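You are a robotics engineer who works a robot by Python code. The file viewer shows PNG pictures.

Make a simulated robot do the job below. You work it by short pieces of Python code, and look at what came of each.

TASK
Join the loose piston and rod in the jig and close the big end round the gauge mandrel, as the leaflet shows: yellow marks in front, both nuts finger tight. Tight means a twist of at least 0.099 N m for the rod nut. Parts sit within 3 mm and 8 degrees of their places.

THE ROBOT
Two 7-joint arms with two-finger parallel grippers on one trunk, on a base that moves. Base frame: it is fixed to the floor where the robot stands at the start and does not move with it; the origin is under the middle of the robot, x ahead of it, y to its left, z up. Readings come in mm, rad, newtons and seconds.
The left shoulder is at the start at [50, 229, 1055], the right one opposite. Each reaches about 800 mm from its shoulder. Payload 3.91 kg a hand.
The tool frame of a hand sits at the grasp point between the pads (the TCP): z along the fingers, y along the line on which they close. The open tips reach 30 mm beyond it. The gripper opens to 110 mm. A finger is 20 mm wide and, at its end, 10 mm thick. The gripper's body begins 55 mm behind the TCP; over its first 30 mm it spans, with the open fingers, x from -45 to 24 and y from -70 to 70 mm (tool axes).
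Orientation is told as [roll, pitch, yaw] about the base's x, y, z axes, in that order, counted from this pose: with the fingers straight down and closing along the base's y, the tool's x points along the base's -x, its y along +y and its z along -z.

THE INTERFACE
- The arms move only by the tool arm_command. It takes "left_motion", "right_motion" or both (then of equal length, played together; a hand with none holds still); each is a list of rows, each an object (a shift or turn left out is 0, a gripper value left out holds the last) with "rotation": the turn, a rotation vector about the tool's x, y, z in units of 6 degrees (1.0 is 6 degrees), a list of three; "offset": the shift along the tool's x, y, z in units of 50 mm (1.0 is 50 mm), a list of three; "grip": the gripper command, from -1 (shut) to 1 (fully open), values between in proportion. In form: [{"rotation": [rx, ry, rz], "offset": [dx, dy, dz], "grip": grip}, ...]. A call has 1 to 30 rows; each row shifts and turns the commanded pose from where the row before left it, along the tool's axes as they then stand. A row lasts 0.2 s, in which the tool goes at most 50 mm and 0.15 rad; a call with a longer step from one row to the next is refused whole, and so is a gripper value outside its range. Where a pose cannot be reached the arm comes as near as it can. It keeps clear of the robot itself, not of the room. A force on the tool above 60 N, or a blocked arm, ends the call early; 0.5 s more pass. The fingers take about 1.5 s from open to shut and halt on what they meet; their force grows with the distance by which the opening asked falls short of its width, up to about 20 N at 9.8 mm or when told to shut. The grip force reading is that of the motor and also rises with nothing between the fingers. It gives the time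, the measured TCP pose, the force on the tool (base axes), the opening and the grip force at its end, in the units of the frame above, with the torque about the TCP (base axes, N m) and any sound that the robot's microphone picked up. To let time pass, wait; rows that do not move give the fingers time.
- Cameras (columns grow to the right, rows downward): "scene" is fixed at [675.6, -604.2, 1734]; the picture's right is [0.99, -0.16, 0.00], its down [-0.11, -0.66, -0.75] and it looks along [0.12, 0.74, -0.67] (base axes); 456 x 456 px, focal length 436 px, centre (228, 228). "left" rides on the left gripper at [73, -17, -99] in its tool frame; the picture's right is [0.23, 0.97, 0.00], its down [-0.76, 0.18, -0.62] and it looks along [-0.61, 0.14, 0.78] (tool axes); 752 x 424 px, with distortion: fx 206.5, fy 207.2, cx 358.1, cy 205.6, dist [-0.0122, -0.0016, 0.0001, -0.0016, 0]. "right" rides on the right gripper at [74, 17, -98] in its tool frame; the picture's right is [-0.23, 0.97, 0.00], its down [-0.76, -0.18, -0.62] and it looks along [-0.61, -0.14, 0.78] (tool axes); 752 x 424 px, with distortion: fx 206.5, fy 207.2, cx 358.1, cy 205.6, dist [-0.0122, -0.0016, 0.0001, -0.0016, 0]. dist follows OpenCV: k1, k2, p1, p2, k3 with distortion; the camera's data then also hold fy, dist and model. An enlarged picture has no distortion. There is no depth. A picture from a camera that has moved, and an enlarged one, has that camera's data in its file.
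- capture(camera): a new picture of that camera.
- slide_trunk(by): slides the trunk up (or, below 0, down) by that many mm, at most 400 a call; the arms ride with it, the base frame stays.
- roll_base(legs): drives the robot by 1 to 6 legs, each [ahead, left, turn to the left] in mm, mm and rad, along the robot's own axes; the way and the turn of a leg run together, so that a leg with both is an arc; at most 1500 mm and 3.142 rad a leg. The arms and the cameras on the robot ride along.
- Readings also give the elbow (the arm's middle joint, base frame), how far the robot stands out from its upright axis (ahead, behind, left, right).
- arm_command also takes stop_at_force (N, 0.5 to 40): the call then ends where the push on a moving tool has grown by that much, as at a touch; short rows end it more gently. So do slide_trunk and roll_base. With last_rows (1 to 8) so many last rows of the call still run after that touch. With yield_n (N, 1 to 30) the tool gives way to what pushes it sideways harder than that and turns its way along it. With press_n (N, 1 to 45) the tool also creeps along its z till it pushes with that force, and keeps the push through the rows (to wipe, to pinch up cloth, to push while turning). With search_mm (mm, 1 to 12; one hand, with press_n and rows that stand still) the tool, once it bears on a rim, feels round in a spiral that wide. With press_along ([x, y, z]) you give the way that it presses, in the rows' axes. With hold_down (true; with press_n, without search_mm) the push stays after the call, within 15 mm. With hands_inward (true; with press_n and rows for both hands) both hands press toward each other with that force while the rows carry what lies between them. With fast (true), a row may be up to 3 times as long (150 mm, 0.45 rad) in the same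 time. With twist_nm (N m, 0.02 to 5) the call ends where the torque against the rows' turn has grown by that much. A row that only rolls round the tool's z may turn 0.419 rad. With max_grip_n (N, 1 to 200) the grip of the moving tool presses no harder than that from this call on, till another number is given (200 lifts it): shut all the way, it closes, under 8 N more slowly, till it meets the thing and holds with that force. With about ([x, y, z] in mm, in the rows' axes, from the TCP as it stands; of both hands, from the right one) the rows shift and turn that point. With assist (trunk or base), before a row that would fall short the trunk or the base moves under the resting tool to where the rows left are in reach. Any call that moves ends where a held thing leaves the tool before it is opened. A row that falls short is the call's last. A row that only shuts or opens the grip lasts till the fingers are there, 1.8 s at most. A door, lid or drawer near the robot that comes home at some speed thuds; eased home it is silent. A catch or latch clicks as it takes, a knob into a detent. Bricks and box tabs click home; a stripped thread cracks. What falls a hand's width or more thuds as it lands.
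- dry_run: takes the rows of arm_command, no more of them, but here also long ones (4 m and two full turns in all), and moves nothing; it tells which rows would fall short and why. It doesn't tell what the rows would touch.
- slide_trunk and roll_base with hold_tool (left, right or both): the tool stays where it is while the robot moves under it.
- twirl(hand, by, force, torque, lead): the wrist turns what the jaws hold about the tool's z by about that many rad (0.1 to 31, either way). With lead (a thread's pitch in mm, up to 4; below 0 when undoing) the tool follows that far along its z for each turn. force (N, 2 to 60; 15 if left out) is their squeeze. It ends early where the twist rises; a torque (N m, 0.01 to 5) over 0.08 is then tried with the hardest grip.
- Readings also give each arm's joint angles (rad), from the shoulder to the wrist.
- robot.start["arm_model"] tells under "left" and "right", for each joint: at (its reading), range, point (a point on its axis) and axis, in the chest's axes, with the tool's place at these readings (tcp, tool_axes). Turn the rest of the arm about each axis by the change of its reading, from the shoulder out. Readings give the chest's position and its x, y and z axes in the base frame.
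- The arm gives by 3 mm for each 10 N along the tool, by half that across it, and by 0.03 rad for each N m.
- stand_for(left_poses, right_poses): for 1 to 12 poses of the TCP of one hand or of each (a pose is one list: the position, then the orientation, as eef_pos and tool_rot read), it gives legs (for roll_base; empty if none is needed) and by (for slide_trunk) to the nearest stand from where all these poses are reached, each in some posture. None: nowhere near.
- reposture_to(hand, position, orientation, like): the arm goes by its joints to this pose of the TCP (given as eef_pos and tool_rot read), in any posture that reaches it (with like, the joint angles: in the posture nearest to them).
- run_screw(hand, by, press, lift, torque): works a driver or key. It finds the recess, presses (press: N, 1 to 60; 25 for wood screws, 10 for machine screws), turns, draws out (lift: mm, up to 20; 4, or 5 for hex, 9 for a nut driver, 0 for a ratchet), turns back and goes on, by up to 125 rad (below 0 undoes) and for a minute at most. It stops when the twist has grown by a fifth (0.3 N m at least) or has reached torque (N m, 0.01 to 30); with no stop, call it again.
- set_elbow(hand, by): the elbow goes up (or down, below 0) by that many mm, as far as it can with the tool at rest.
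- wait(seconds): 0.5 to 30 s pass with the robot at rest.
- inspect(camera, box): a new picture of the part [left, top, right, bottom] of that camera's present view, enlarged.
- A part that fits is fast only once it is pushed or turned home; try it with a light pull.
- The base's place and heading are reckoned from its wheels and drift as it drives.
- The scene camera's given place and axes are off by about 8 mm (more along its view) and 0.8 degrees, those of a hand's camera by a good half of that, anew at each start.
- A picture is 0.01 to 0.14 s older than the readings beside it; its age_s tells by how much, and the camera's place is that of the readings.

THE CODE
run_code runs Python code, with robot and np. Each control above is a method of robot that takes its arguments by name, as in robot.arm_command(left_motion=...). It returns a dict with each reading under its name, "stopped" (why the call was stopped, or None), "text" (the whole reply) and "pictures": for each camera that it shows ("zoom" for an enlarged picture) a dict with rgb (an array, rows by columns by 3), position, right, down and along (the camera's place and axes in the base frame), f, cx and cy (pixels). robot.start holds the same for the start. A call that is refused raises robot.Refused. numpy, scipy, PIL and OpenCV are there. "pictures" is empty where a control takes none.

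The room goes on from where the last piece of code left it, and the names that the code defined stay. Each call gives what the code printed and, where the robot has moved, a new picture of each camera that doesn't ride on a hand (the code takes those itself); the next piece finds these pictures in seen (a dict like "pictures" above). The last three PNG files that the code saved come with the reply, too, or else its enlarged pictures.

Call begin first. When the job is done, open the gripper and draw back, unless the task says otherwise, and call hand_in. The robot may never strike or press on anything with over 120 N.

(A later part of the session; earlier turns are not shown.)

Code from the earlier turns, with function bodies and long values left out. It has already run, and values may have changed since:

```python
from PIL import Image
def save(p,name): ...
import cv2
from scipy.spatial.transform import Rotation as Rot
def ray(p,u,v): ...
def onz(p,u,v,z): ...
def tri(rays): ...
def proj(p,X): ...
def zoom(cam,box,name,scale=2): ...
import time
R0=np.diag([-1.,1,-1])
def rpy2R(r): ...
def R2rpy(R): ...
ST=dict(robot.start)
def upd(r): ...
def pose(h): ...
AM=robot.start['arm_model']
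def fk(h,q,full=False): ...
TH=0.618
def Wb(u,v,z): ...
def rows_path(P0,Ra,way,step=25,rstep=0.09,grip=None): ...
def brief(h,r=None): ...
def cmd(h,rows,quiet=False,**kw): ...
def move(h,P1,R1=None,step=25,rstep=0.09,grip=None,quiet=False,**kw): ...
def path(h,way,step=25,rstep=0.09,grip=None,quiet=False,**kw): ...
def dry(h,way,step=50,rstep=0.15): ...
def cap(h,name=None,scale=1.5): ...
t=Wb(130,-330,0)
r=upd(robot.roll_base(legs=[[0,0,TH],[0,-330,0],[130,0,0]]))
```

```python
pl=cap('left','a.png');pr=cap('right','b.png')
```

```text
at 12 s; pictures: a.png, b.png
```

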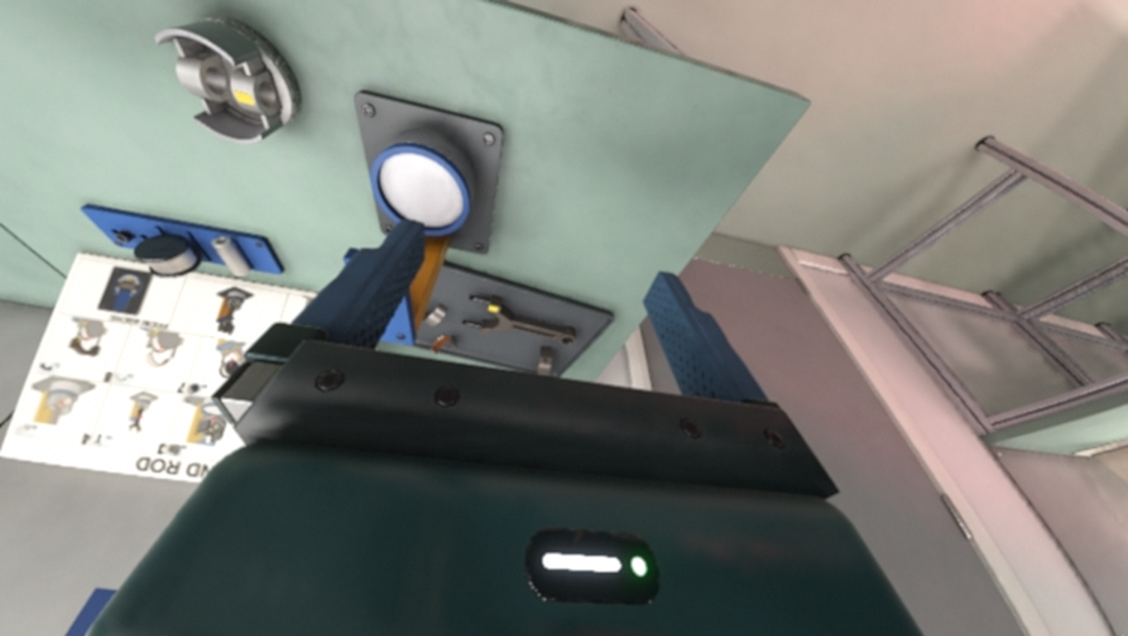

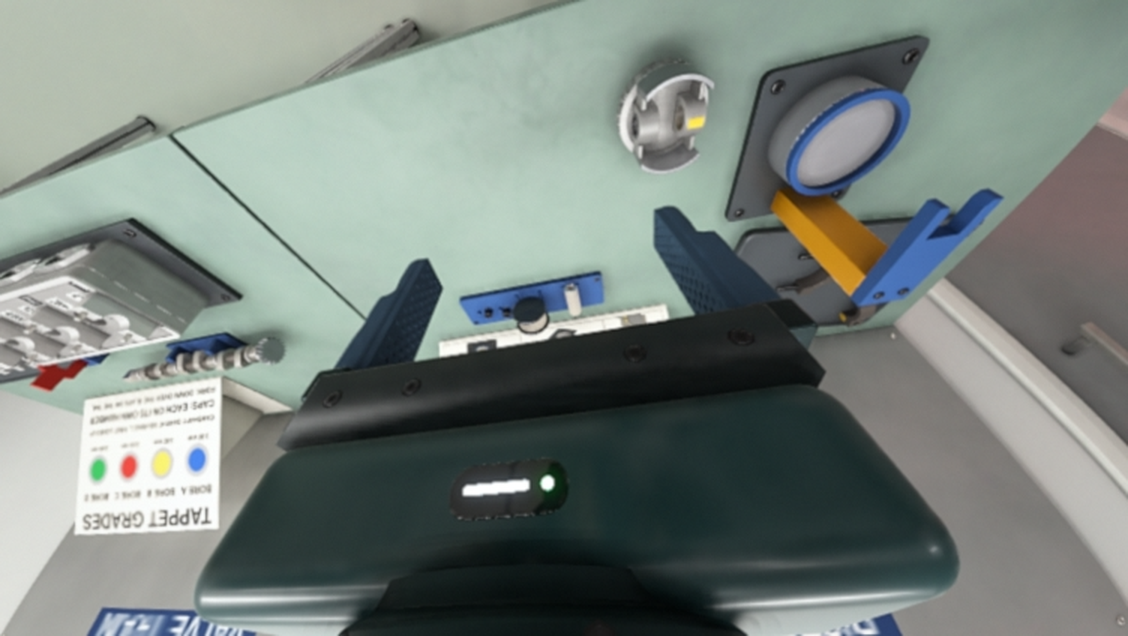

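```python
from scipy.optimize import least_squares
def Rz(a): return Rot.from_euler('z',a).as_matrix()
RWB=Rz(-TH); tWB=np.zeros(3)     # base -> work frame
def pose(h): return RWB@np.array(ST[h+'_eef_pos'],float)+tWB, RWB@rpy2R(ST[h+'_tool_rot'])
def toB(P,R): return RWB.T@(np.array(P,float)-tWB), RWB.T@R
def brief(h,r=None):
    P,R=pose(h)
    print(h,'P',P,'z',np.round(R[:,2],3).tolist(),'y',np.round(R[:,1],3).tolist(),'F',np.round(RWB@ST[h+'_wrist_force'],1),'M',np.round(RWB@ST[h+'_moment'],3).tolist(),'gap',ST[h+'_finger_gap'],'gf',ST[h+'_finger_force'],'t',ST['time_s'],'STOP:'+str(r['stopped']) if r and r['stopped'] else '')
    if r:
        known=('time_s','left_','right_','trunk travel','robot x','stands out','chest ','left joints allow','right joints allow')
        ex=[l for l in r['text'].split('\n') if not l.startswith(known)]
        if ex: print('   |',' / '.join(ex))
def chest():
    return RWB@np.array(ST['chest position'])+tWB, RWB@np.array(ST['chest axes']).T
def Rt(tilt=0,yaw=0,flip=False,roll=0):
    # tilt (deg) forward from straight down, yaw (deg) of the approach direction; flip: camera on top / far side
    R=Rz(np.radians(yaw))@Rot.from_euler('y',-np.radians(tilt)).as_matrix()@R0
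    return R@Rz(np.radians(roll)+(np.pi if flip else 0))
def ik(h,P,R,ch=None,q0=None,n=12,margin=0.08,allsol=False):
    cp,cR=ch if ch is not None else chest()
    Pc=cR.T@(np.array(P,float)-cp);Rc=cR.T@R
    rg=np.array(AM[h]['range']);lo=rg[:,0]+margin;hi=rg[:,1]-margin
    ref=np.array(ST[h+'_joint angles']) if q0 is None else np.array(q0)
    rs=np.random.RandomState(0);sol=[]
    def f(q):
        p,r=fk(h,q);return np.r_[p-Pc,200*Rot.from_matrix(r.T@Rc).as_rotvec(),0.3*(q-ref)]
    for i in range(n):
        s=np.clip(ref,lo+1e-3,hi-1e-3) if i==0 else rs.uniform(lo,hi)
        o=least_squares(f,s,bounds=(lo,hi),max_nfev=60)
        e=np.linalg.norm(o.fun[:6])
        sol.append((e if e>1 else 0,np.linalg.norm(o.x-ref),o.x))
    sol.sort(key=lambda a:(round(a[0]),a[1]))
    return sol if allsol else sol[0]
upd(robot.wait(seconds=0.5))
for h in ['left','right']:
    p=cap(h);P=np.array(ST[h+'_eef_pos']);R=rpy2R(ST[h+'_tool_rot'])
    print(h,R.T@(p['position']-P),np.round(R.T@p['right'],4).tolist(),np.round(R.T@p['along'],4).tolist())
    p=cap(h);print(p['position'])
    brief(h)
    cp,cR=chest();pf,rf=fk(h,ST[h+'_joint angles']);print('fk',cR@pf+cp)
print(chest())
r=robot.capture(camera='left');print(r.keys())
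```

```text
left [ 74.48 -18.12 -99.4 ] [0.2266, 0.9741, -0.0019] [-0.6065, 0.1428, 0.7822]
[ 439.6  136.1 1182.2]
left P [ 529.95 -126.81 1099.4 ] z [0.198, -0.006, -0.98] y [0.008, 1.0, -0.005] F [-0.8  0.1  0.5] M [0.024, -0.017, 0.02] gap 109.9 gf 0.1 t 12.7 
fk [ 530.44 -127.44 1099.59]
right [ 74.24  16.   -98.  ] [-0.2301, 0.9732, -0.002] [-0.607, -0.142, 0.7819]
[ 650.2 -163.2 1180.5]
right P [ 527.49 -526.88 1099.3 ] z [0.199, -0.007, -0.98] y [0.007, 1.0, -0.006] F [-0.8  0.6 -0.4] M [0.0, 0.0, 0.02] gap 109.7 gf 0.1 t 12.7 
fk [ 527.31 -525.44 1100.11]
(array([ 128.97, -323.58, 1054.  ]), array([[ 1.  ,  0.01,  0.  ],
       [-0.01,  1.  ,  0.  ],
       [ 0.  ,  0.  ,  1.  ]]))
dict_keys(['stopped', 'text', 'taken', 'pictures'])
at 13 s; pictures: scene
```

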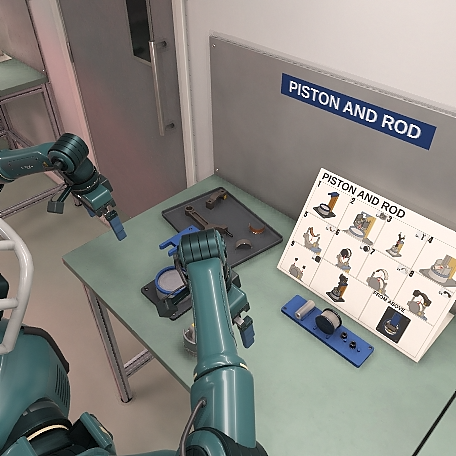

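```python
for i in range(5):
    upd(robot.wait(seconds=0.5))
    p=cap('right');print(ST['right_eef_pos'],ST['right_tool_rot'],p['position'],np.round(p['along'],4).tolist(),ST['chest position'],ST['right_joint angles'])
```

```text
[735.3, -123.8, 1099.3] [-0.006, -0.2, 0.612] [ 650.3 -163.2 1180.5] [0.6981, 0.3108, -0.6449] [292.7, -188.9, 1054.0] [2.608, 0.768, -2.077, 1.885, -0.993, 1.531, -2.194]
[735.3, -123.8, 1099.2] [-0.006, -0.2, 0.612] [ 650.3 -163.2 1180.5] [0.6981, 0.3108, -0.6449] [292.6, -188.9, 1054.0] [2.608, 0.768, -2.077, 1.885, -0.993, 1.531, -2.194]
[735.3, -123.8, 1099.3] [-0.006, -0.2, 0.612] [ 650.3 -163.2 1180.5] [0.6981, 0.3108, -0.6449] [292.6, -188.9, 1054.0] [2.608, 0.768, -2.077, 1.885, -0.993, 1.531, -2.194]
[735.3, -123.8, 1099.3] [-0.006, -0.2, 0.612] [ 650.3 -163.2 1180.5] [0.6981, 0.3108, -0.6449] [292.6, -188.9, 1054.0] [2.608, 0.768, -2.077, 1.885, -0.993, 1.531, -2.194]
[735.3, -123.8, 1099.2] [-0.006, -0.2, 0.612] [ 650.3 -163.2 1180.5] [0.6981, 0.3108, -0.6449] [292.6, -188.9, 1054.0] [2.608, 0.768, -2.077, 1.885, -0.993, 1.531, -2.194]
at 15 s; pictures: scene
```

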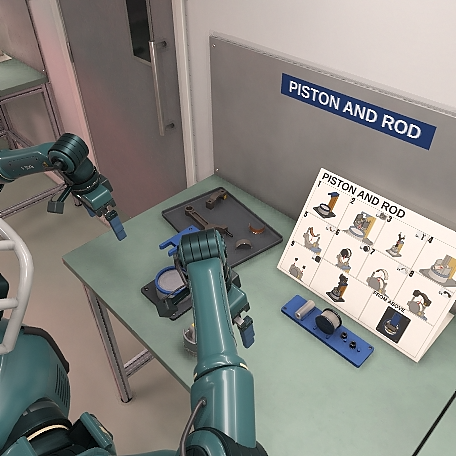

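```python
import pickle,os
def big(h,k=3,rowsn=None):
    w,hh=752/k,424/k
    tiles=[]
    nr=rowsn or k
    for j in range(nr):
        for i in range(k):
            x0=min(max(0,int(i*w-6)),752-int(w+12));y0=min(max(0,int(j*hh-4)),424-int(hh+7))
            tiles.append(robot.inspect(camera=h,box=[x0,y0,x0+int(w+12),y0+int(hh+7)])['pictures']['zoom'])
    f=tiles[0]['f'];s=f/206.5
    W,H=int(780*s),int((424*nr/k+8)*s);cx,cy=372*s,211*s
    can=np.zeros((H,W,3),np.uint8)
    for t in tiles:
        a=f/t['f'];M=np.array([[a,0,cx-a*t['cx']],[0,a,cy-a*t['cy']]])
        im=cv2.warpAffine(t['rgb'],M,(W,H),flags=cv2.INTER_CUBIC)
        m=cv2.warpAffine(np.pad(np.ones((t['rgb'].shape[0]-4,t['rgb'].shape[1]-4),np.uint8),2),M,(W,H),flags=cv2.INTER_NEAREST)>0
        can[m]=im[m]
    t=tiles[0]
    return dict(rgb=can,f=f,cx=cx,cy=cy,position=t['position'],right=t['right'],down=t['down'],along=t['along'],
                eef=np.array(ST[h+'_eef_pos']),rpy=np.array(ST[h+'_tool_rot']),q=np.array(ST[h+'_joint angles']),hand=h,chest=(np.array(ST['chest position']),np.array(ST['chest axes'])))
t0=time.time();b=big('left');print(time.time()-t0,b['rgb'].shape,b['f'])
Image.fromarray(b['rgb']).resize((1400,int(1400*b['rgb'].shape[0]/b['rgb'].shape[1]))).save('a.png')
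for h,v0,sg in [('left',-200,-1),('right',-450,1)]:
    for P,R in [([600,v0,1100],Rt(30,0)),([620,v0+sg*80,1100],Rt(50,sg*30)),([640,v0,1120],Rt(60,0,True)),([600,v0+sg*80,1100],Rt(45,sg*30,True))]:
        print(h,ik(h,P,R,n=4))
```

```text
17.239312410354614 (1085, 1959, 3) 518.7
left (0, np.float64(0.4602021302986857), array([ 2.07,  0.64, -1.47,  1.85, -1.57,  1.66, -1.93]))
left (0, np.float64(0.9323166844739472), array([ 1.92,  0.65, -1.41,  1.96, -1.83,  1.23, -2.23]))
left (0, np.float64(3.4131702135290194), array([ 1.47,  0.52, -0.87,  2.05, -2.47,  1.87,  1.03]))
left (0, np.float64(3.025741160988609), array([ 1.8 ,  0.6 , -1.21,  1.97, -1.81,  1.44,  0.88]))
right (0, np.float64(0.49236258578199843), array([ 2.53,  0.55, -2.06,  1.83, -1.26,  1.24, -2.01]))
right (0, np.float64(0.9799452885045151), array([ 2.39,  0.59, -1.96,  1.95, -1.6 ,  0.83, -2.18]))
right (0, np.float64(3.825939943785739), array([ 1.9 ,  0.68, -1.38,  2.04, -2.18,  1.56,  1.3 ]))
right (0, np.float64(3.112644520653629), array([ 2.82,  0.33, -2.43,  1.96, -0.99,  0.47,  0.67]))
at 15 s; pictures: a.png
```

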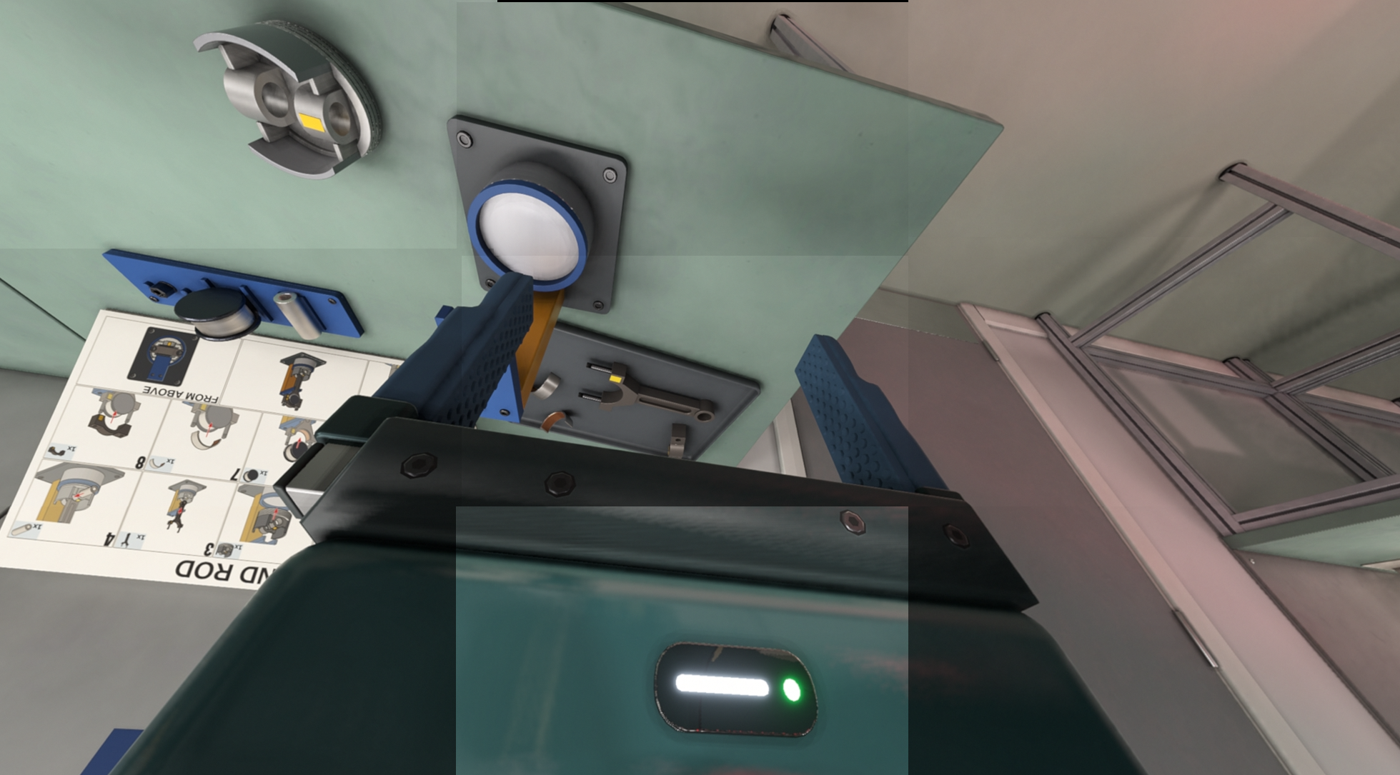

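```python
VIEWS=[]
def settle(h,t=0.6): 
    return upd(robot.wait(seconds=t))
def survey(h,P,R,**kw):
    r=move(h,P,R,step=35,rstep=0.14,quiet=True);settle(h)
    Pm,Rm=pose(h);print(np.round(Pm-P,1),np.round(Rot.from_matrix(R.T@Rm).as_rotvec(),3).tolist(),ST[h+'_joint angles'])
    b=big(h,3,2);VIEWS.append(b);return b
def sheet(vs,name,w=700):
    ims=[cv2.resize(v['rgb'],(w,int(w*v['rgb'].shape[0]/v['rgb'].shape[1])),interpolation=cv2.INTER_AREA) for v in vs]
    while len(ims)%2: ims.append(ims[0]*0)
    Image.fromarray(np.vstack([np.hstack(ims[i:i+2]) for i in range(0,len(ims),2)])).save(name)
move('right',[480,-620,1100],None,quiet=True)
for P,R in [([600,-200,1100],Rt(30,0)),([650,-300,1120],Rt(50,-30)),([640,-330,1110],Rt(25,-10)),([620,-130,1090],Rt(15,-25))]:
    survey('left',P,R)
sheet(VIEWS,'a.png')
```

```text
[ 0.1 -1.2  1.2] [-0.002, 0.004, 0.001] [2.114, 0.637, -1.529, 1.834, -1.541, 1.627, -1.934]
[ 0.5 -2.1  1.4] [0.001, -0.002, 0.004] [2.0, 0.55, -1.477, 1.785, -1.77, 1.173, -2.297]
[ 1.1  1.  -1.6] [-0.002, -0.003, 0.004] [2.073, 0.229, -1.524, 1.391, -1.489, 1.585, -2.124]
[-4.4  0.2  0. ] [0.001, 0.001, -0.009] [2.005, 0.77, -1.464, 1.623, -1.342, 1.721, -2.655]
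at 25 s; pictures: scene, a.png
```

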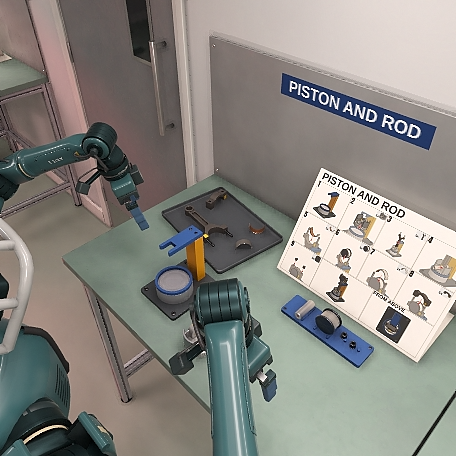

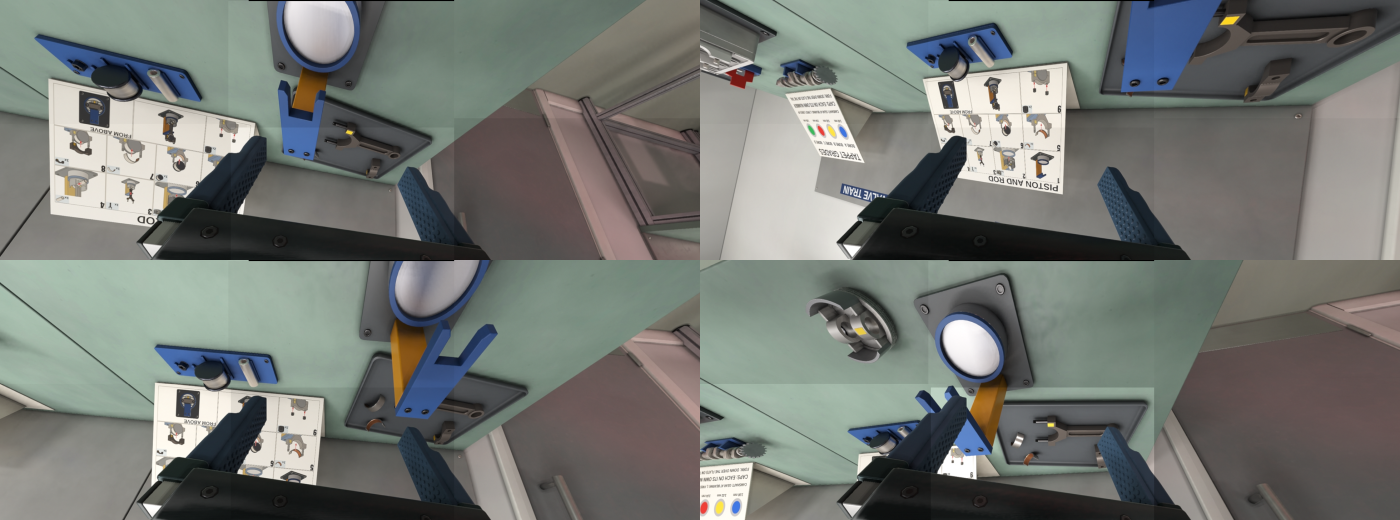

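```python
for P,R in [([620,-250,1130],Rt(45,-10,roll=-60)),([620,-280,1130],Rt(55,-10,roll=-115)),([620,-280,1110],Rt(65,-15,roll=-178)),([600,-200,1060],Rt(80,-25,roll=-185)),([680,-350,1100],Rt(60,-35,roll=-160))]:
    survey('left',P,R)
sheet(VIEWS[4:],'a.png')
```

```text
[-0.1  0.6 -0.8] [-0.001, 0.004, 0.004] [2.121, 0.583, -1.515, 1.866, -1.735, 1.447, -0.942]
[ 0.3 -0.3  0. ] [-0.0, -0.0, -0.003] [2.054, 0.524, -1.473, 1.948, -1.977, 1.454, 0.175]
[1.2 0.9 0.8] [-0.0, -0.003, 0.003] [1.82, 0.586, -1.342, 2.107, -2.288, 1.443, 1.248]
[ 0.7 -1.  -1.1] [-0.001, 0.004, 0.003] [1.532, 1.066, -1.372, 2.414, -2.733, 0.97, 1.382]
[-1.5  1.4  0.2] [-0.0, 0.004, -0.006] [1.868, 0.478, -1.484, 1.756, -2.025, 0.97, 0.555]
at 37 s; pictures: scene, a.png
```

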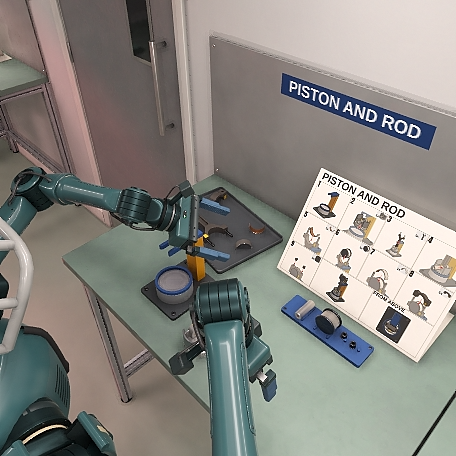

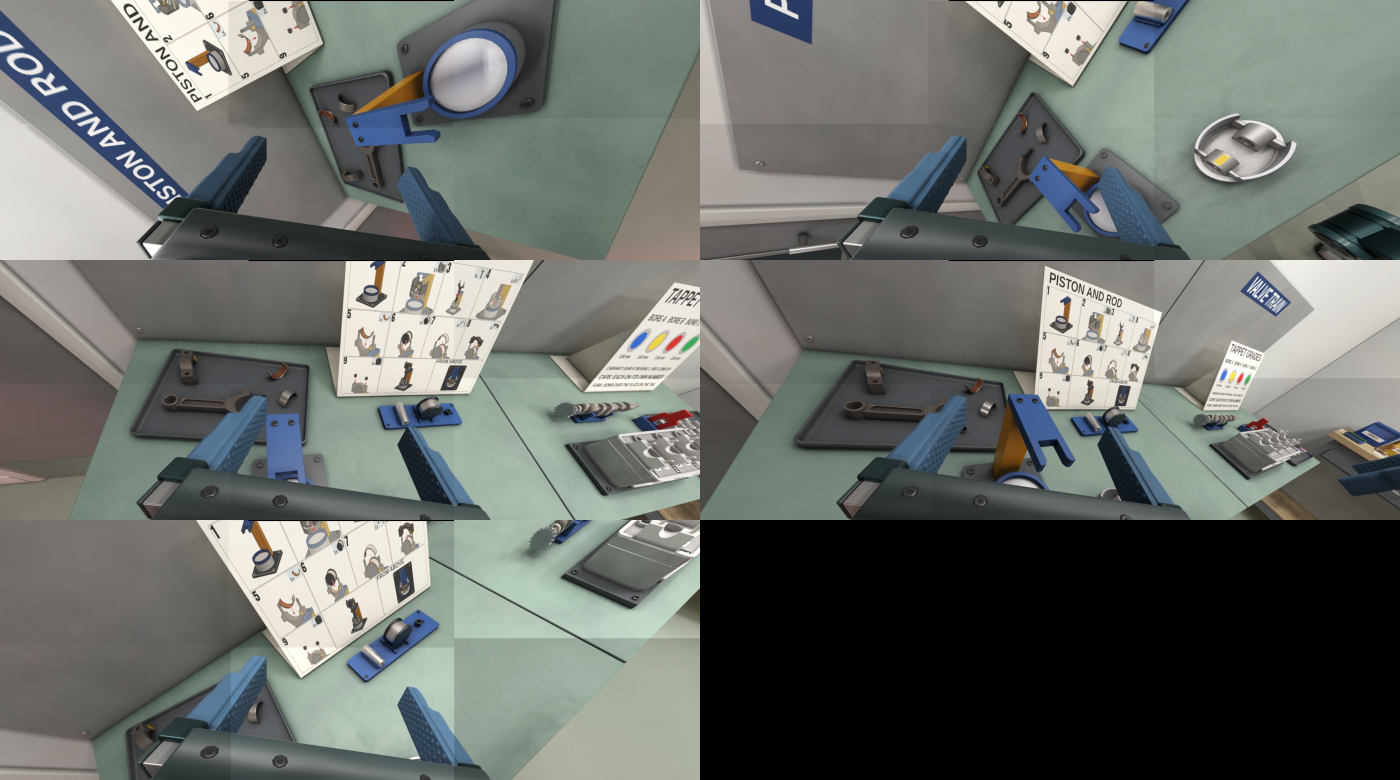

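```python
move('left',[560,-60,1120],Rt(50,-10,roll=-175),quiet=True)
for P,R in [([600,-520,1080],Rt(30,0)),([640,-400,1100],Rt(25,25)),([680,-480,1040],Rt(35,15)),([620,-430,1060],Rt(10,20,roll=-10))]:
    survey('right',P,R)
sheet(VIEWS[9:],'a.png')
```

```text
[ 2.  -1.   0.8] [-0.005, 0.005, -0.002] [2.468, 0.787, -2.035, 1.922, -1.377, 1.3, -2.105]
[-0.2  2.   1.3] [0.009, -0.003, 0.008] [2.299, 0.457, -1.878, 1.557, -1.18, 1.271, -2.531]
[ 1.  -1.1 -0.9] [-0.005, 0.003, -0.008] [2.255, 0.674, -2.033, 1.73, -1.463, 1.028, -2.382]
[-1.5 -0.4  0.5] [-0.003, -0.003, 0.007] [2.257, 0.463, -1.927, 1.531, -1.066, 1.442, -2.7]
at 47 s; pictures: scene, a.png
```

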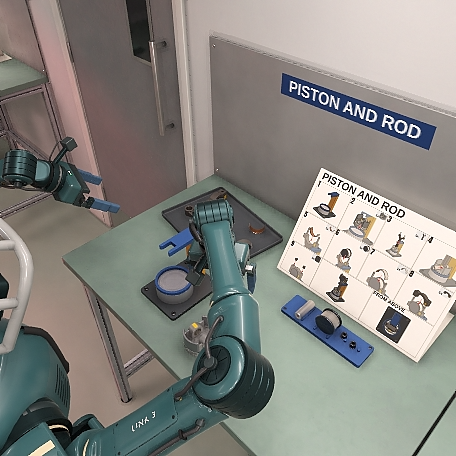

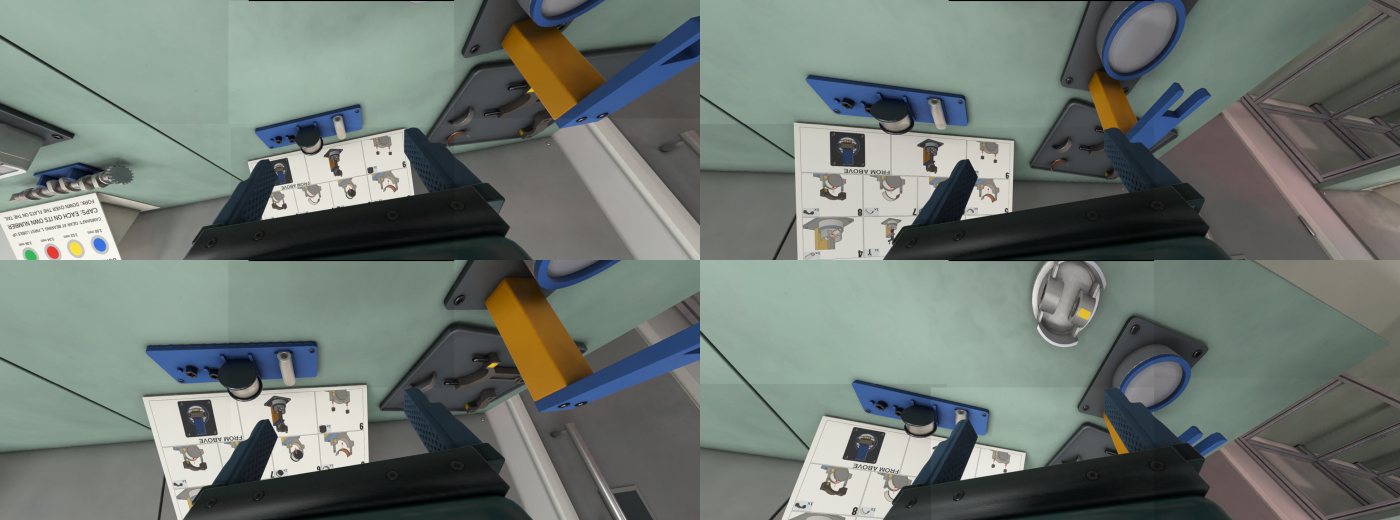

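```python
for P,R in [([640,-450,1120],Rt(45,10,roll=60)),([640,-430,1110],Rt(55,15,roll=115)),([640,-420,1100],Rt(65,20,roll=178)),([620,-450,1030],Rt(80,25,roll=185)),([700,-520,1050],Rt(60,10,roll=160))]:
    survey('right',P,R)
sheet(VIEWS[13:],'a.png')
pickle.dump(VIEWS,open('views.pkl','wb'))
```

```text
[-0.8 -0.8 -0.9] [-0.001, 0.0, -0.004] [2.562, 0.599, -2.133, 1.869, -1.466, 0.981, -1.049]
[-0.2  0.7 -1.8] [-0.003, -0.001, -0.001] [2.531, 0.623, -2.142, 2.0, -1.777, 0.843, 0.122]
[1.2 0.  1.1] [0.003, -0.003, -0.001] [2.33, 0.744, -1.983, 2.105, -2.145, 0.857, 1.335]
[ 1.4 -1.2  1.1] [0.002, 0.003, 0.004] [1.58, 1.042, -1.534, 2.337, -2.859, 0.869, 1.478]
[-2.2 -0.1 -2.8] [-0.003, -0.003, -0.003] [1.89, 0.934, -1.658, 1.967, -2.204, 1.021, 0.728]
at 60 s; pictures: scene, a.png
```

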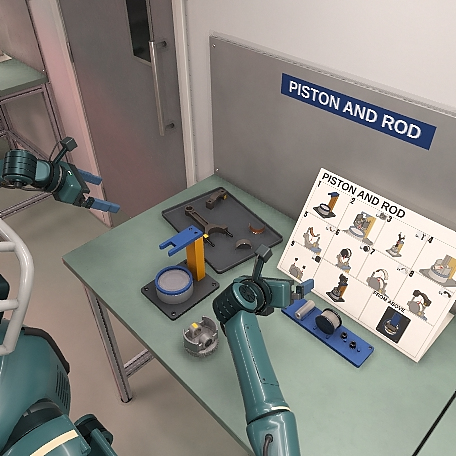

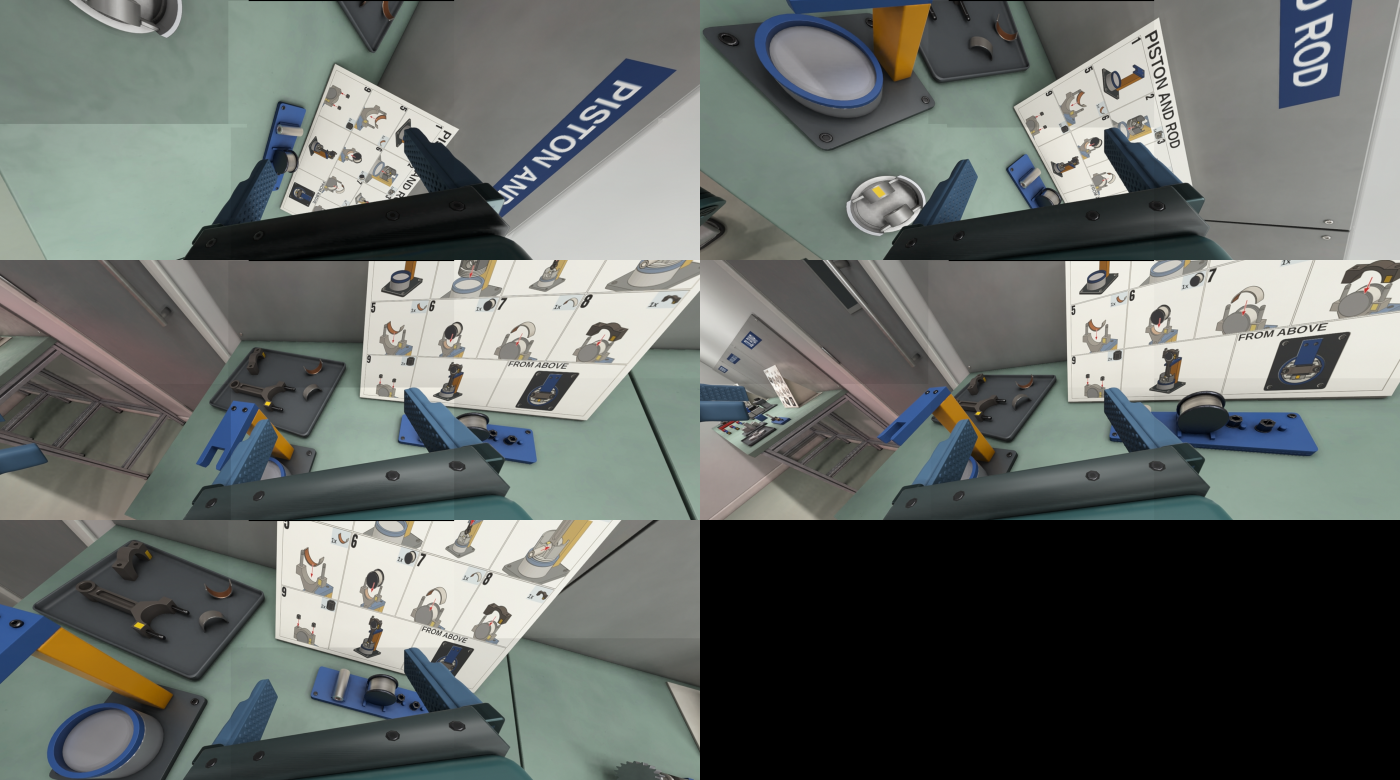

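```python
def inW(p):
    q=dict(p);q['position']=RWB@np.array(p['position'])+tWB
    for k in ('right','down','along'): q[k]=RWB@np.array(p[k])
    return q
VW=[inW(v) for v in VIEWS]
sift=cv2.SIFT_create(4000)
def rect(p,O,ex,ey,W,H,s):
    pts=np.array([[0,0],[W,0],[W,H],[0,H]],float)
    X=O+np.outer(pts[:,0]/s,ex)+np.outer(pts[:,1]/s,ey)
    Rc=np.array([p['right'],p['down'],p['along']]);K=np.array([[p['f'],0,p['cx']],[0,p['f'],p['cy']],[0,0,1]])
    Hm=K@Rc@np.stack([ex/s,ey/s,O-p['position']],1)
    return cv2.warpPerspective(p['rgb'],Hm,(W,H),flags=cv2.INTER_CUBIC|cv2.WARP_INVERSE_MAP),Hm
a=np.radians(25)
ex=np.array([0,-1.,0]);ey=-np.array([np.sin(a),0,np.cos(a)]);O=np.array([905,-350,818.])-ey*330
RECT=[rect(v,O,ex,ey,960,700,2) for v in VW]
sheet([{'rgb':r[0]} for r in RECT[:6]],'a.png',450)
```

```text
at 60 s; pictures: a.png
```

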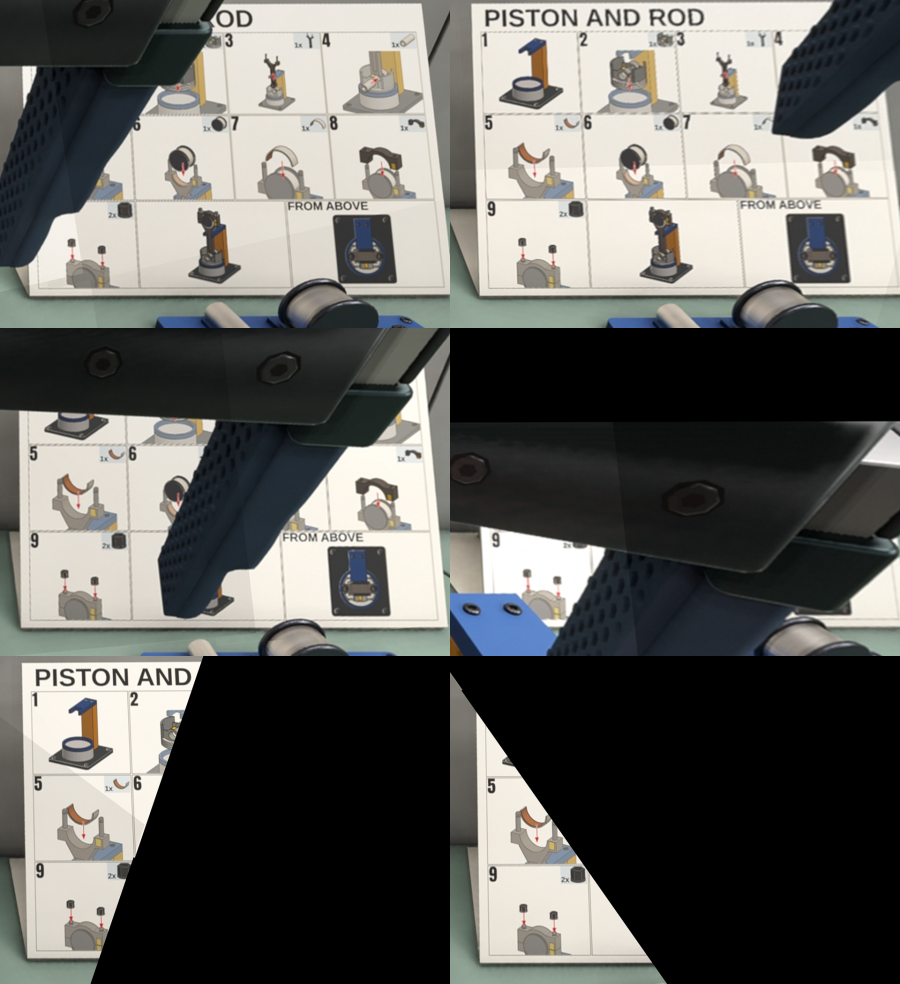

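```python
FE=[]
for im,Hm in RECT:
    g=cv2.cvtColor(im,cv2.COLOR_RGB2GRAY);k,d=sift.detectAndCompute(g,None)
    FE.append((np.array([x.pt for x in k]),d))
bf=cv2.BFMatcher();PAIRS=[]
for i in range(len(VW)):
    for j in range(i+1,len(VW)):
        m=[a for a,b in bf.knnMatch(FE[i][1],FE[j][1],k=2) if a.distance<0.75*b.distance]
        A=np.array([FE[i][0][x.queryIdx] for x in m]).reshape(-1,2);B=np.array([FE[j][0][x.trainIdx] for x in m]).reshape(-1,2)
        ok=(np.linalg.norm(A-B,axis=1)<70)&(A[:,1]<610)&(B[:,1]<610);A=A[ok];B=B[ok]
        if len(A)<15: continue
        Hh,inl=cv2.findHomography(A,B,cv2.RANSAC,1.2)
        if Hh is None or inl.sum()<15: continue
        inl=inl.ravel()>0;A=A[inl];B=B[inl]
        idx=np.random.RandomState(0).permutation(len(A))[:40]
        def nrm(v,Hm,X):
            p=(Hm@np.c_[X,np.ones(len(X))].T).T;p=p[:,:2]/p[:,2:]
            return np.c_[(p[:,0]-v['cx'])/v['f'],(p[:,1]-v['cy'])/v['f'],np.ones(len(p))]
        PAIRS.append((i,j,nrm(VW[i],RECT[i][1],A[idx]),nrm(VW[j],RECT[j][1],B[idx])))
print(len(PAIRS))
def orth(M):
    U,_,Vt=np.linalg.svd(M);return U@Vt
def campose(v): return v['position'],orth(np.array([v['right'],v['down'],v['along']]).T)
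def eefpose(v): return RWB@v['eef']+tWB,RWB@rpy2R(v['rpy'])
REL={'left':[],'right':[]}
for v in VW:
    P,R=eefpose(v);c,Rc=campose(v);REL[v['hand']].append((R.T@(c-P),R.T@Rc))
MOUNT0={}
for h in REL:
    t=np.array([a for a,b in REL[h]]);rm=Rot.from_matrix([b for a,b in REL[h]]);m=rm.mean()
    MOUNT0[h]=(t.mean(0),m.as_matrix());print(h,t.mean(0),t.std(0),(m.inv()*rm).as_rotvec().std(0)*1000)
def run_ba(src,sp=0.7,sr=0.002):
    n=len(VW)
    def cams(x):
        out=[]
        for i,v in enumerate(VW):
            h=v['hand'];m=x[3:9] if h=='left' else x[9:15];e=x[15+6*i:21+6*i]
            t0,R0_=MOUNT0[h]
            if src=='eef': P,R=eefpose(v)
            else:
                c,Rc=campose(v);R=Rc@R0_.T;P=c-R@t0
            P=P+e[:3];R=Rot.from_rotvec(e[3:]/1000).as_matrix()@R
            out.append((P+R@(t0+m[:3]),R@Rot.from_rotvec(m[3:]/1000).as_matrix()@R0_))
        return out
    def f(x):
        C=cams(x);nv=np.array([1,x[0],x[1]]);p0=np.array([x[2],-580,950.]);res=[]
        for i,j,A,B in PAIRS:
            X=[]
            for k,D in((i,A),(j,B)):
                d=D@C[k][1].T;X.append(C[k][0]+d*(((p0-C[k][0])@nv)/(d@nv))[:,None])
            res.append(((X[0]-X[1])[:,1:]/0.5).ravel())
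        e=x[15:].reshape(-1,6)
        return np.concatenate(res+[(e[:,:3]/sp).ravel(),(e[:,3:]/sr/1000).ravel(),x[[3,4,5,9,10,11]]/4,x[[6,7,8,12,13,14]]/8])
    x0=np.zeros(15+6*n);x0[1]=-0.46;x0[2]=965
    o=least_squares(f,x0,loss='soft_l1',x_scale='jac',max_nfev=25)
    e=o.x[15:].reshape(-1,6);cov=np.linalg.inv(o.jac.T@o.jac)
    print(src,'cost',o.cost,'rms',np.sqrt(np.mean(o.fun[:-6*n-12]**2))*0.5,'plane',o.x[:3],'\nL',o.x[3:9],'R',o.x[9:15],'\nsd',np.sqrt(np.diag(cov))[3:15],'\nview err',np.sqrt((e**2).mean(0)))
    return o,cams(o.x)
o1,C1=run_ba('eef');o2,C2=run_ba('cam')
```

```text
139
left [ 73.87 -17.4  -99.05] [0.89 1.15 0.46] [1.58 1.97 0.99]
right [ 73.79  16.57 -97.28] [1.66 1.37 1.2 ] [1.46 1.56 1.29]
eef cost 531.5397726071291 rms 0.15998763656180215 plane [ -0.01  -0.58 931.07] 
L [ 1.06 -1.91  1.14  2.1  -6.19 10.69] R [-0.26  0.15 -9.55  4.09 -7.94  0.76] 
sd [0.5  0.37 0.95 0.97 0.89 1.65 0.47 0.33 0.9  0.93 0.87 1.62] 
view err [0.57 0.6  0.62 0.62 1.04 1.23]
cam cost 683.0838640069676 rms 0.16479460516061484 plane [ -0.01  -0.58 952.09] 
L [ 0.47  0.66  4.66  1.23 -2.98  6.55] R [-0.59 -0.11 -4.7   2.71 -4.12 -1.62] 
sd [0.89 0.92 2.15 1.3  1.29 2.38 0.72 0.45 2.24 1.23 1.41 2.17] 
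view err [1.77 4.69 1.72 2.34 3.33 2.57]
at 60 s; pictures: none, as the robot has not moved
```

```python
LM={}   # name -> list of (view index, u, v)
def run_ba(src,sp=0.7,sr=0.002,x0=None):
    n=len(VW);names=list(LM)
    base=[]
    for v in VW:
        t0,R0_=MOUNT0[v['hand']]
        if src=='eef': P,R=eefpose(v)
        else:
            c,Rc=campose(v);R=Rc@R0_.T;P=c-R@t0
        base.append((P,R))
    def cams(x):
        out=[];E=x[15:15+6*n].reshape(-1,6);RE=Rot.from_rotvec(E[:,3:]/1000).as_matrix()
        MM={h:(MOUNT0[h][0]+m[:3],Rot.from_rotvec(m[3:]/1000).as_matrix()@MOUNT0[h][1]) for h,m in (('left',x[3:9]),('right',x[9:15]))}
        for i,v in enumerate(VW):
            P=base[i][0]+E[i,:3];R=RE[i]@base[i][1];t,Rm=MM[v['hand']]
            out.append((P+R@t,R@Rm))
        return out,MM
    I=np.concatenate([[i]*len(A) for i,j,A,B in PAIRS]);J=np.concatenate([[j]*len(A) for i,j,A,B in PAIRS])
    AA=np.vstack([p[2] for p in PAIRS]);BB=np.vstack([p[3] for p in PAIRS])
    def f(x):
        C,_=cams(x);cp=np.array([c[0] for c in C]);cR=np.array([c[1] for c in C])
        nv=np.array([1,x[0],x[1]]);p0=np.array([x[2],-580,950.]);res=[]
        for I_,J_,A,B in ((I,J,AA,BB),(J,I,BB,AA)):
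            d=np.einsum('nij,nj->ni',cR[I_],A);X=cp[I_]+d*(((p0-cp[I_])@nv)/(d@nv))[:,None]
            y=np.einsum('nji,nj->ni',cR[J_],X-cp[J_]);res.append(((y[:,:2]/y[:,2:]-B[:,:2])*518/2.0).ravel())
        for k,nm in enumerate(names):
            X=x[15+6*n+3*k:18+6*n+3*k]
            for i,u,v in LM[nm]:
                y=cR[i].T@(X-cp[i]);res.append((y[:2]/y[2]*VW[i]['f']+[VW[i]['cx']-u,VW[i]['cy']-v])/0.6)
        e=x[15:15+6*n].reshape(-1,6)
        return np.concatenate(res+[(e[:,:3]/sp).ravel(),(e[:,3:]/sr/1000).ravel(),x[[3,4,5,9,10,11]]/4,x[[6,7,8,12,13,14]]/8])
    x=np.zeros(15+6*n+3*len(names));x[1]=-0.58;x[2]=960
    for k,nm in enumerate(names): x[15+6*n+3*k:18+6*n+3*k]=tri([ray(VW[i],u,v) for i,u,v in LM[nm]])[0]
    o=least_squares(f,x,x_scale='jac',max_nfev=40,method='lm' if False else 'trf')
    e=o.x[15:15+6*n].reshape(-1,6);cov=np.linalg.inv(o.jac.T@o.jac)
    print(src,'nfev',o.nfev,'cost',o.cost,'rms px',np.sqrt(np.mean(o.fun[:4*len(I)]**2))*2,'plane',o.x[:3],'\nL',o.x[3:9],'R',o.x[9:15],'\nsd',np.sqrt(np.diag(cov))[3:15],'\nview err',np.sqrt((e**2).mean(0)))
    for k,nm in enumerate(names): print(nm,o.x[15+6*n+3*k:18+6*n+3*k])
    return o,cams(o.x)
o1,(C1,M1)=run_ba('eef');o2,(C2,M2)=run_ba('cam')
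```

```text
eef nfev 5 cost 186.2609857367952 rms px 0.24656001502883007 plane [ -0.01  -0.58 931.98] 
L [ 1.44 -1.89  0.16  2.18 -6.23 10.71] R [  0.15  -0.09 -10.43   3.6   -7.73   0.76] 
sd [0.45 0.32 0.8  0.88 0.86 1.54 0.45 0.31 0.78 0.89 0.9  1.54] 
view err [0.47 0.38 0.49 0.67 0.98 1.1 ]
cam nfev 7 cost 185.99603604213038 rms px 0.24610876302952334 plane [ -0.01  -0.58 933.55] 
L [ 1.79 -2.11 -0.4   1.89 -5.54 10.76] R [  0.44  -0.18 -11.04   3.98  -8.12   0.93] 
sd [0.45 0.32 0.8  0.87 0.86 1.53 0.45 0.31 0.78 0.89 0.9  1.54] 
view err [0.47 0.44 0.43 0.88 0.99 0.91]
at 60 s; pictures: none, as the robot has not moved
```

```python
for i,v in enumerate(VW):
    P,R=eefpose(v);c,Rc=campose(v);t0,Rm=MOUNT0[v['hand']]
    print(v['hand'],c-P-R@t0,Rot.from_matrix(Rc@Rm.T@R.T).as_rotvec()*1000,'eefErr',o1.x[15+6*i:21+6*i])
MOUNT=dict(M1)
def calib(p,h,P=None,R=None):
    if P is None: P,R=pose(h)
    q=dict(p);t,Rm=MOUNT[h];Rc=R@Rm
    q['position']=P+R@t;q['right'],q['down'],q['along']=Rc[:,0],Rc[:,1],Rc[:,2];q['P']=P;q['R']=R;q['hand']=h
    return q
def draw(p,segs=(),pts=(),name='a.png',col=(255,0,0),crop=None,scale=1):
    im=p['rgb'].copy();o=np.zeros(2)
    if crop is not None: im=im[crop[1]:crop[3],crop[0]:crop[2]].copy();o=np.array(crop[:2])
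    if scale!=1: im=cv2.resize(im,None,fx=scale,fy=scale,interpolation=cv2.INTER_CUBIC)
    tf=lambda X:(proj(p,X)-o+0.5)*scale-0.5
    for s in segs:
        cv2.polylines(im,[np.round(tf(np.array(s,float))*16).astype(np.int32)],False,col,1,cv2.LINE_AA,4)
    for X in pts:
        u=tf(np.array(X,float))[0];cv2.circle(im,tuple(np.round(u*16).astype(int).tolist()),48,(0,255,0),1,cv2.LINE_AA,4)
    if name: Image.fromarray(im).save(name)
    return im
for h,nm in (('left','a.png'),('right','b.png')):
    p=calib(zoom(h,[230,120,530,290],None,1.5),h);P,R=pose(h);g=ST[h+'_finger_gap']/2
    segs=[[P+R@np.array(a) for a in [(-10,s*g,-50),(-10,s*g,30),(10,s*g,30),(10,s*g,-50)]] for s in (1,-1)]
    draw(p,segs,[P+R@np.array([0,s*g,30]) for s in (1,-1)],nm)
```

```text
left [ 0.01 -1.59  0.58] [0.68 1.65 2.08] eefErr [ 0.48 -0.23  0.25  0.75  0.68  1.28]
left [-0.24 -0.48  0.45] [-1.5  -3.49  1.57] eefErr [-0.6   0.33  0.29  0.76 -2.12  0.88]
left [-1.58 -0.22 -0.1 ] [2.53 0.2  3.04] eefErr [-0.39  0.78 -0.43  0.66  1.35  2.17]
left [-0.29 -0.29  0.02] [-0.93  1.9  -0.26] eefErr [ 0.   -0.06  0.08 -0.05 -0.24 -0.93]
left [1.73 0.18 0.81] [ 1.32  1.38 -1.55] eefErr [ 0.61 -0.03 -0.06  1.2  -0.92 -0.38]
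left [ 0.86 -0.01 -0.37] [ 0.83 -0.45  0.66] eefErr [ 0.38  0.29  0.2   0.31 -1.05  1.25]
left [-1.19 -1.53 -1.13] [ 0.23 -0.33  1.11] eefErr [-0.35 -0.47 -0.89  0.37 -0.6   1.03]
left [-0.43 -1.39  1.04] [1.69 0.34 2.34] eefErr [ 0.27  0.33  0.47  0.37 -0.3   1.62]
left [-0.6  -1.23  0.32] [ 0.79 -1.73  0.76] eefErr [-0.13 -0.26  0.54  0.12 -0.12 -0.42]
right [-2.24 -2.2  -1.73] [-1.69 -1.14  0.64] eefErr [-0.96  0.16  0.71 -1.58 -0.83 -1.11]
right [ 0.14 -1.03 -2.52] [1.55 2.72 1.93] eefErr [ 0.44 -0.11 -1.36  0.49  2.17  1.23]
right [-0.75 -2.01 -1.1 ] [-1.32 -0.59 -1.14] eefErr [-0.32 -0.13 -0.01 -0.76  1.04 -0.87]
right [-0.49 -1.12 -0.79] [-2.27 -1.89 -1.79] eefErr [ 0.63 -0.32 -0.15 -0.63 -0.6  -0.34]
right [ 1.19 -0.17 -0.42] [-0.23  1.02 -0.15] eefErr [ 0.23  0.21  0.21 -0.15  0.63 -0.56]
right [ 0.78 -2.24  0.71] [-0.35 -0.05 -1.47] eefErr [ 0.53 -0.63  0.48 -0.4  -0.43 -1.36]
right [-1.33 -1.56 -0.04] [-0.23 -0.98  0.86] eefErr [-0.29 -0.23 -0.16 -0.55  0.42 -0.11]
right [-1.3  -2.31 -1.55] [ 0.33 -1.88 -1.8 ] eefErr [-0.64 -0.36 -0.06 -0.66 -0.39 -1.52]
right [-1.04 -1.87 -0.86] [-0.64  0.97 -3.01] eefErr [ 0.1   0.75 -0.11 -0.29  0.67  0.03]
at 60 s; pictures: a.png, b.png
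```

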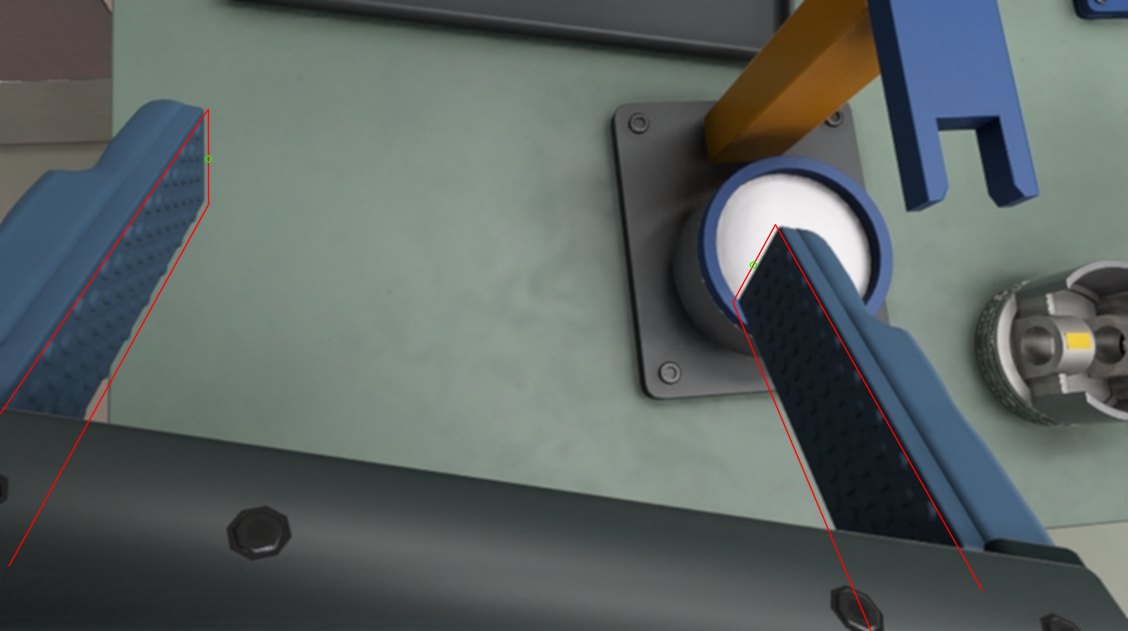

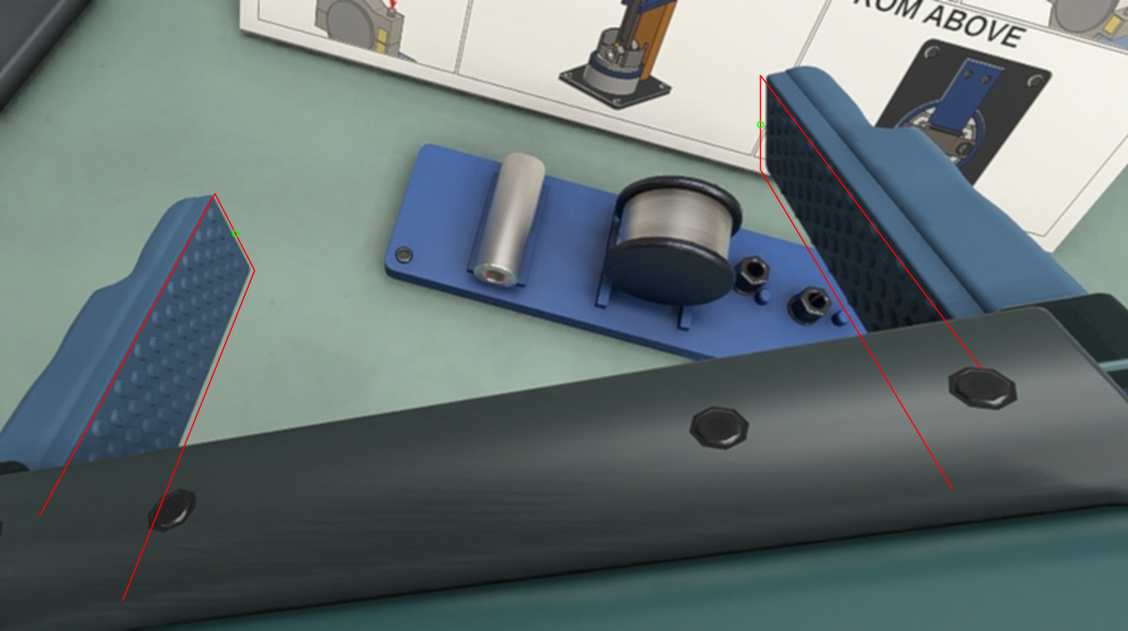

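```python
def setcam(v,c):
    q=dict(v);q['position']=c[0];q['right'],q['down'],q['along']=c[1][:,0],c[1][:,1],c[1][:,2];return q
VC=[setcam(v,c) for v,c in zip(VW,C1)]
def look(p,X,span,size=700,up=(0,0,1)):
    # virtual pinhole view from the same centre, aimed at X, span mm wide, upright
    X=np.array(X,float);a=X-p['position'];d=np.linalg.norm(a);a/=d
    r=np.cross(a,up)
    if np.linalg.norm(r)<0.25: r=np.cross(a,[1,0,0])
    r/=np.linalg.norm(r);dn=np.cross(a,r);f=size*d/span
    q=dict(p);q.update(right=r,down=dn,along=a,f=f,cx=size/2,cy=size/2);q.pop('fy',None);q.pop('dist',None)
    K=np.array([[p['f'],0,p['cx']],[0,p['f'],p['cy']],[0,0,1]]);K2=np.array([[f,0,size/2],[0,f,size/2],[0,0,1]])
    Hm=K@np.array([p['right'],p['down'],p['along']])@np.array([r,dn,a]).T@np.linalg.inv(K2)
    q['rgb']=cv2.warpPerspective(p['rgb'],Hm,(size,size),flags=cv2.INTER_CUBIC|cv2.WARP_INVERSE_MAP)
    return q
def side(ims,name):
    ims=[i['rgb'] if isinstance(i,dict) else i for i in ims];Image.fromarray(np.hstack(ims)).save(name)
A=[look(VC[i],[665,-240,930],260,700) for i in (4,2,14,10)]
side(A[:2],'a.png');side(A[2:],'b.png')
```

```text
at 60 s; pictures: a.png, b.png
```

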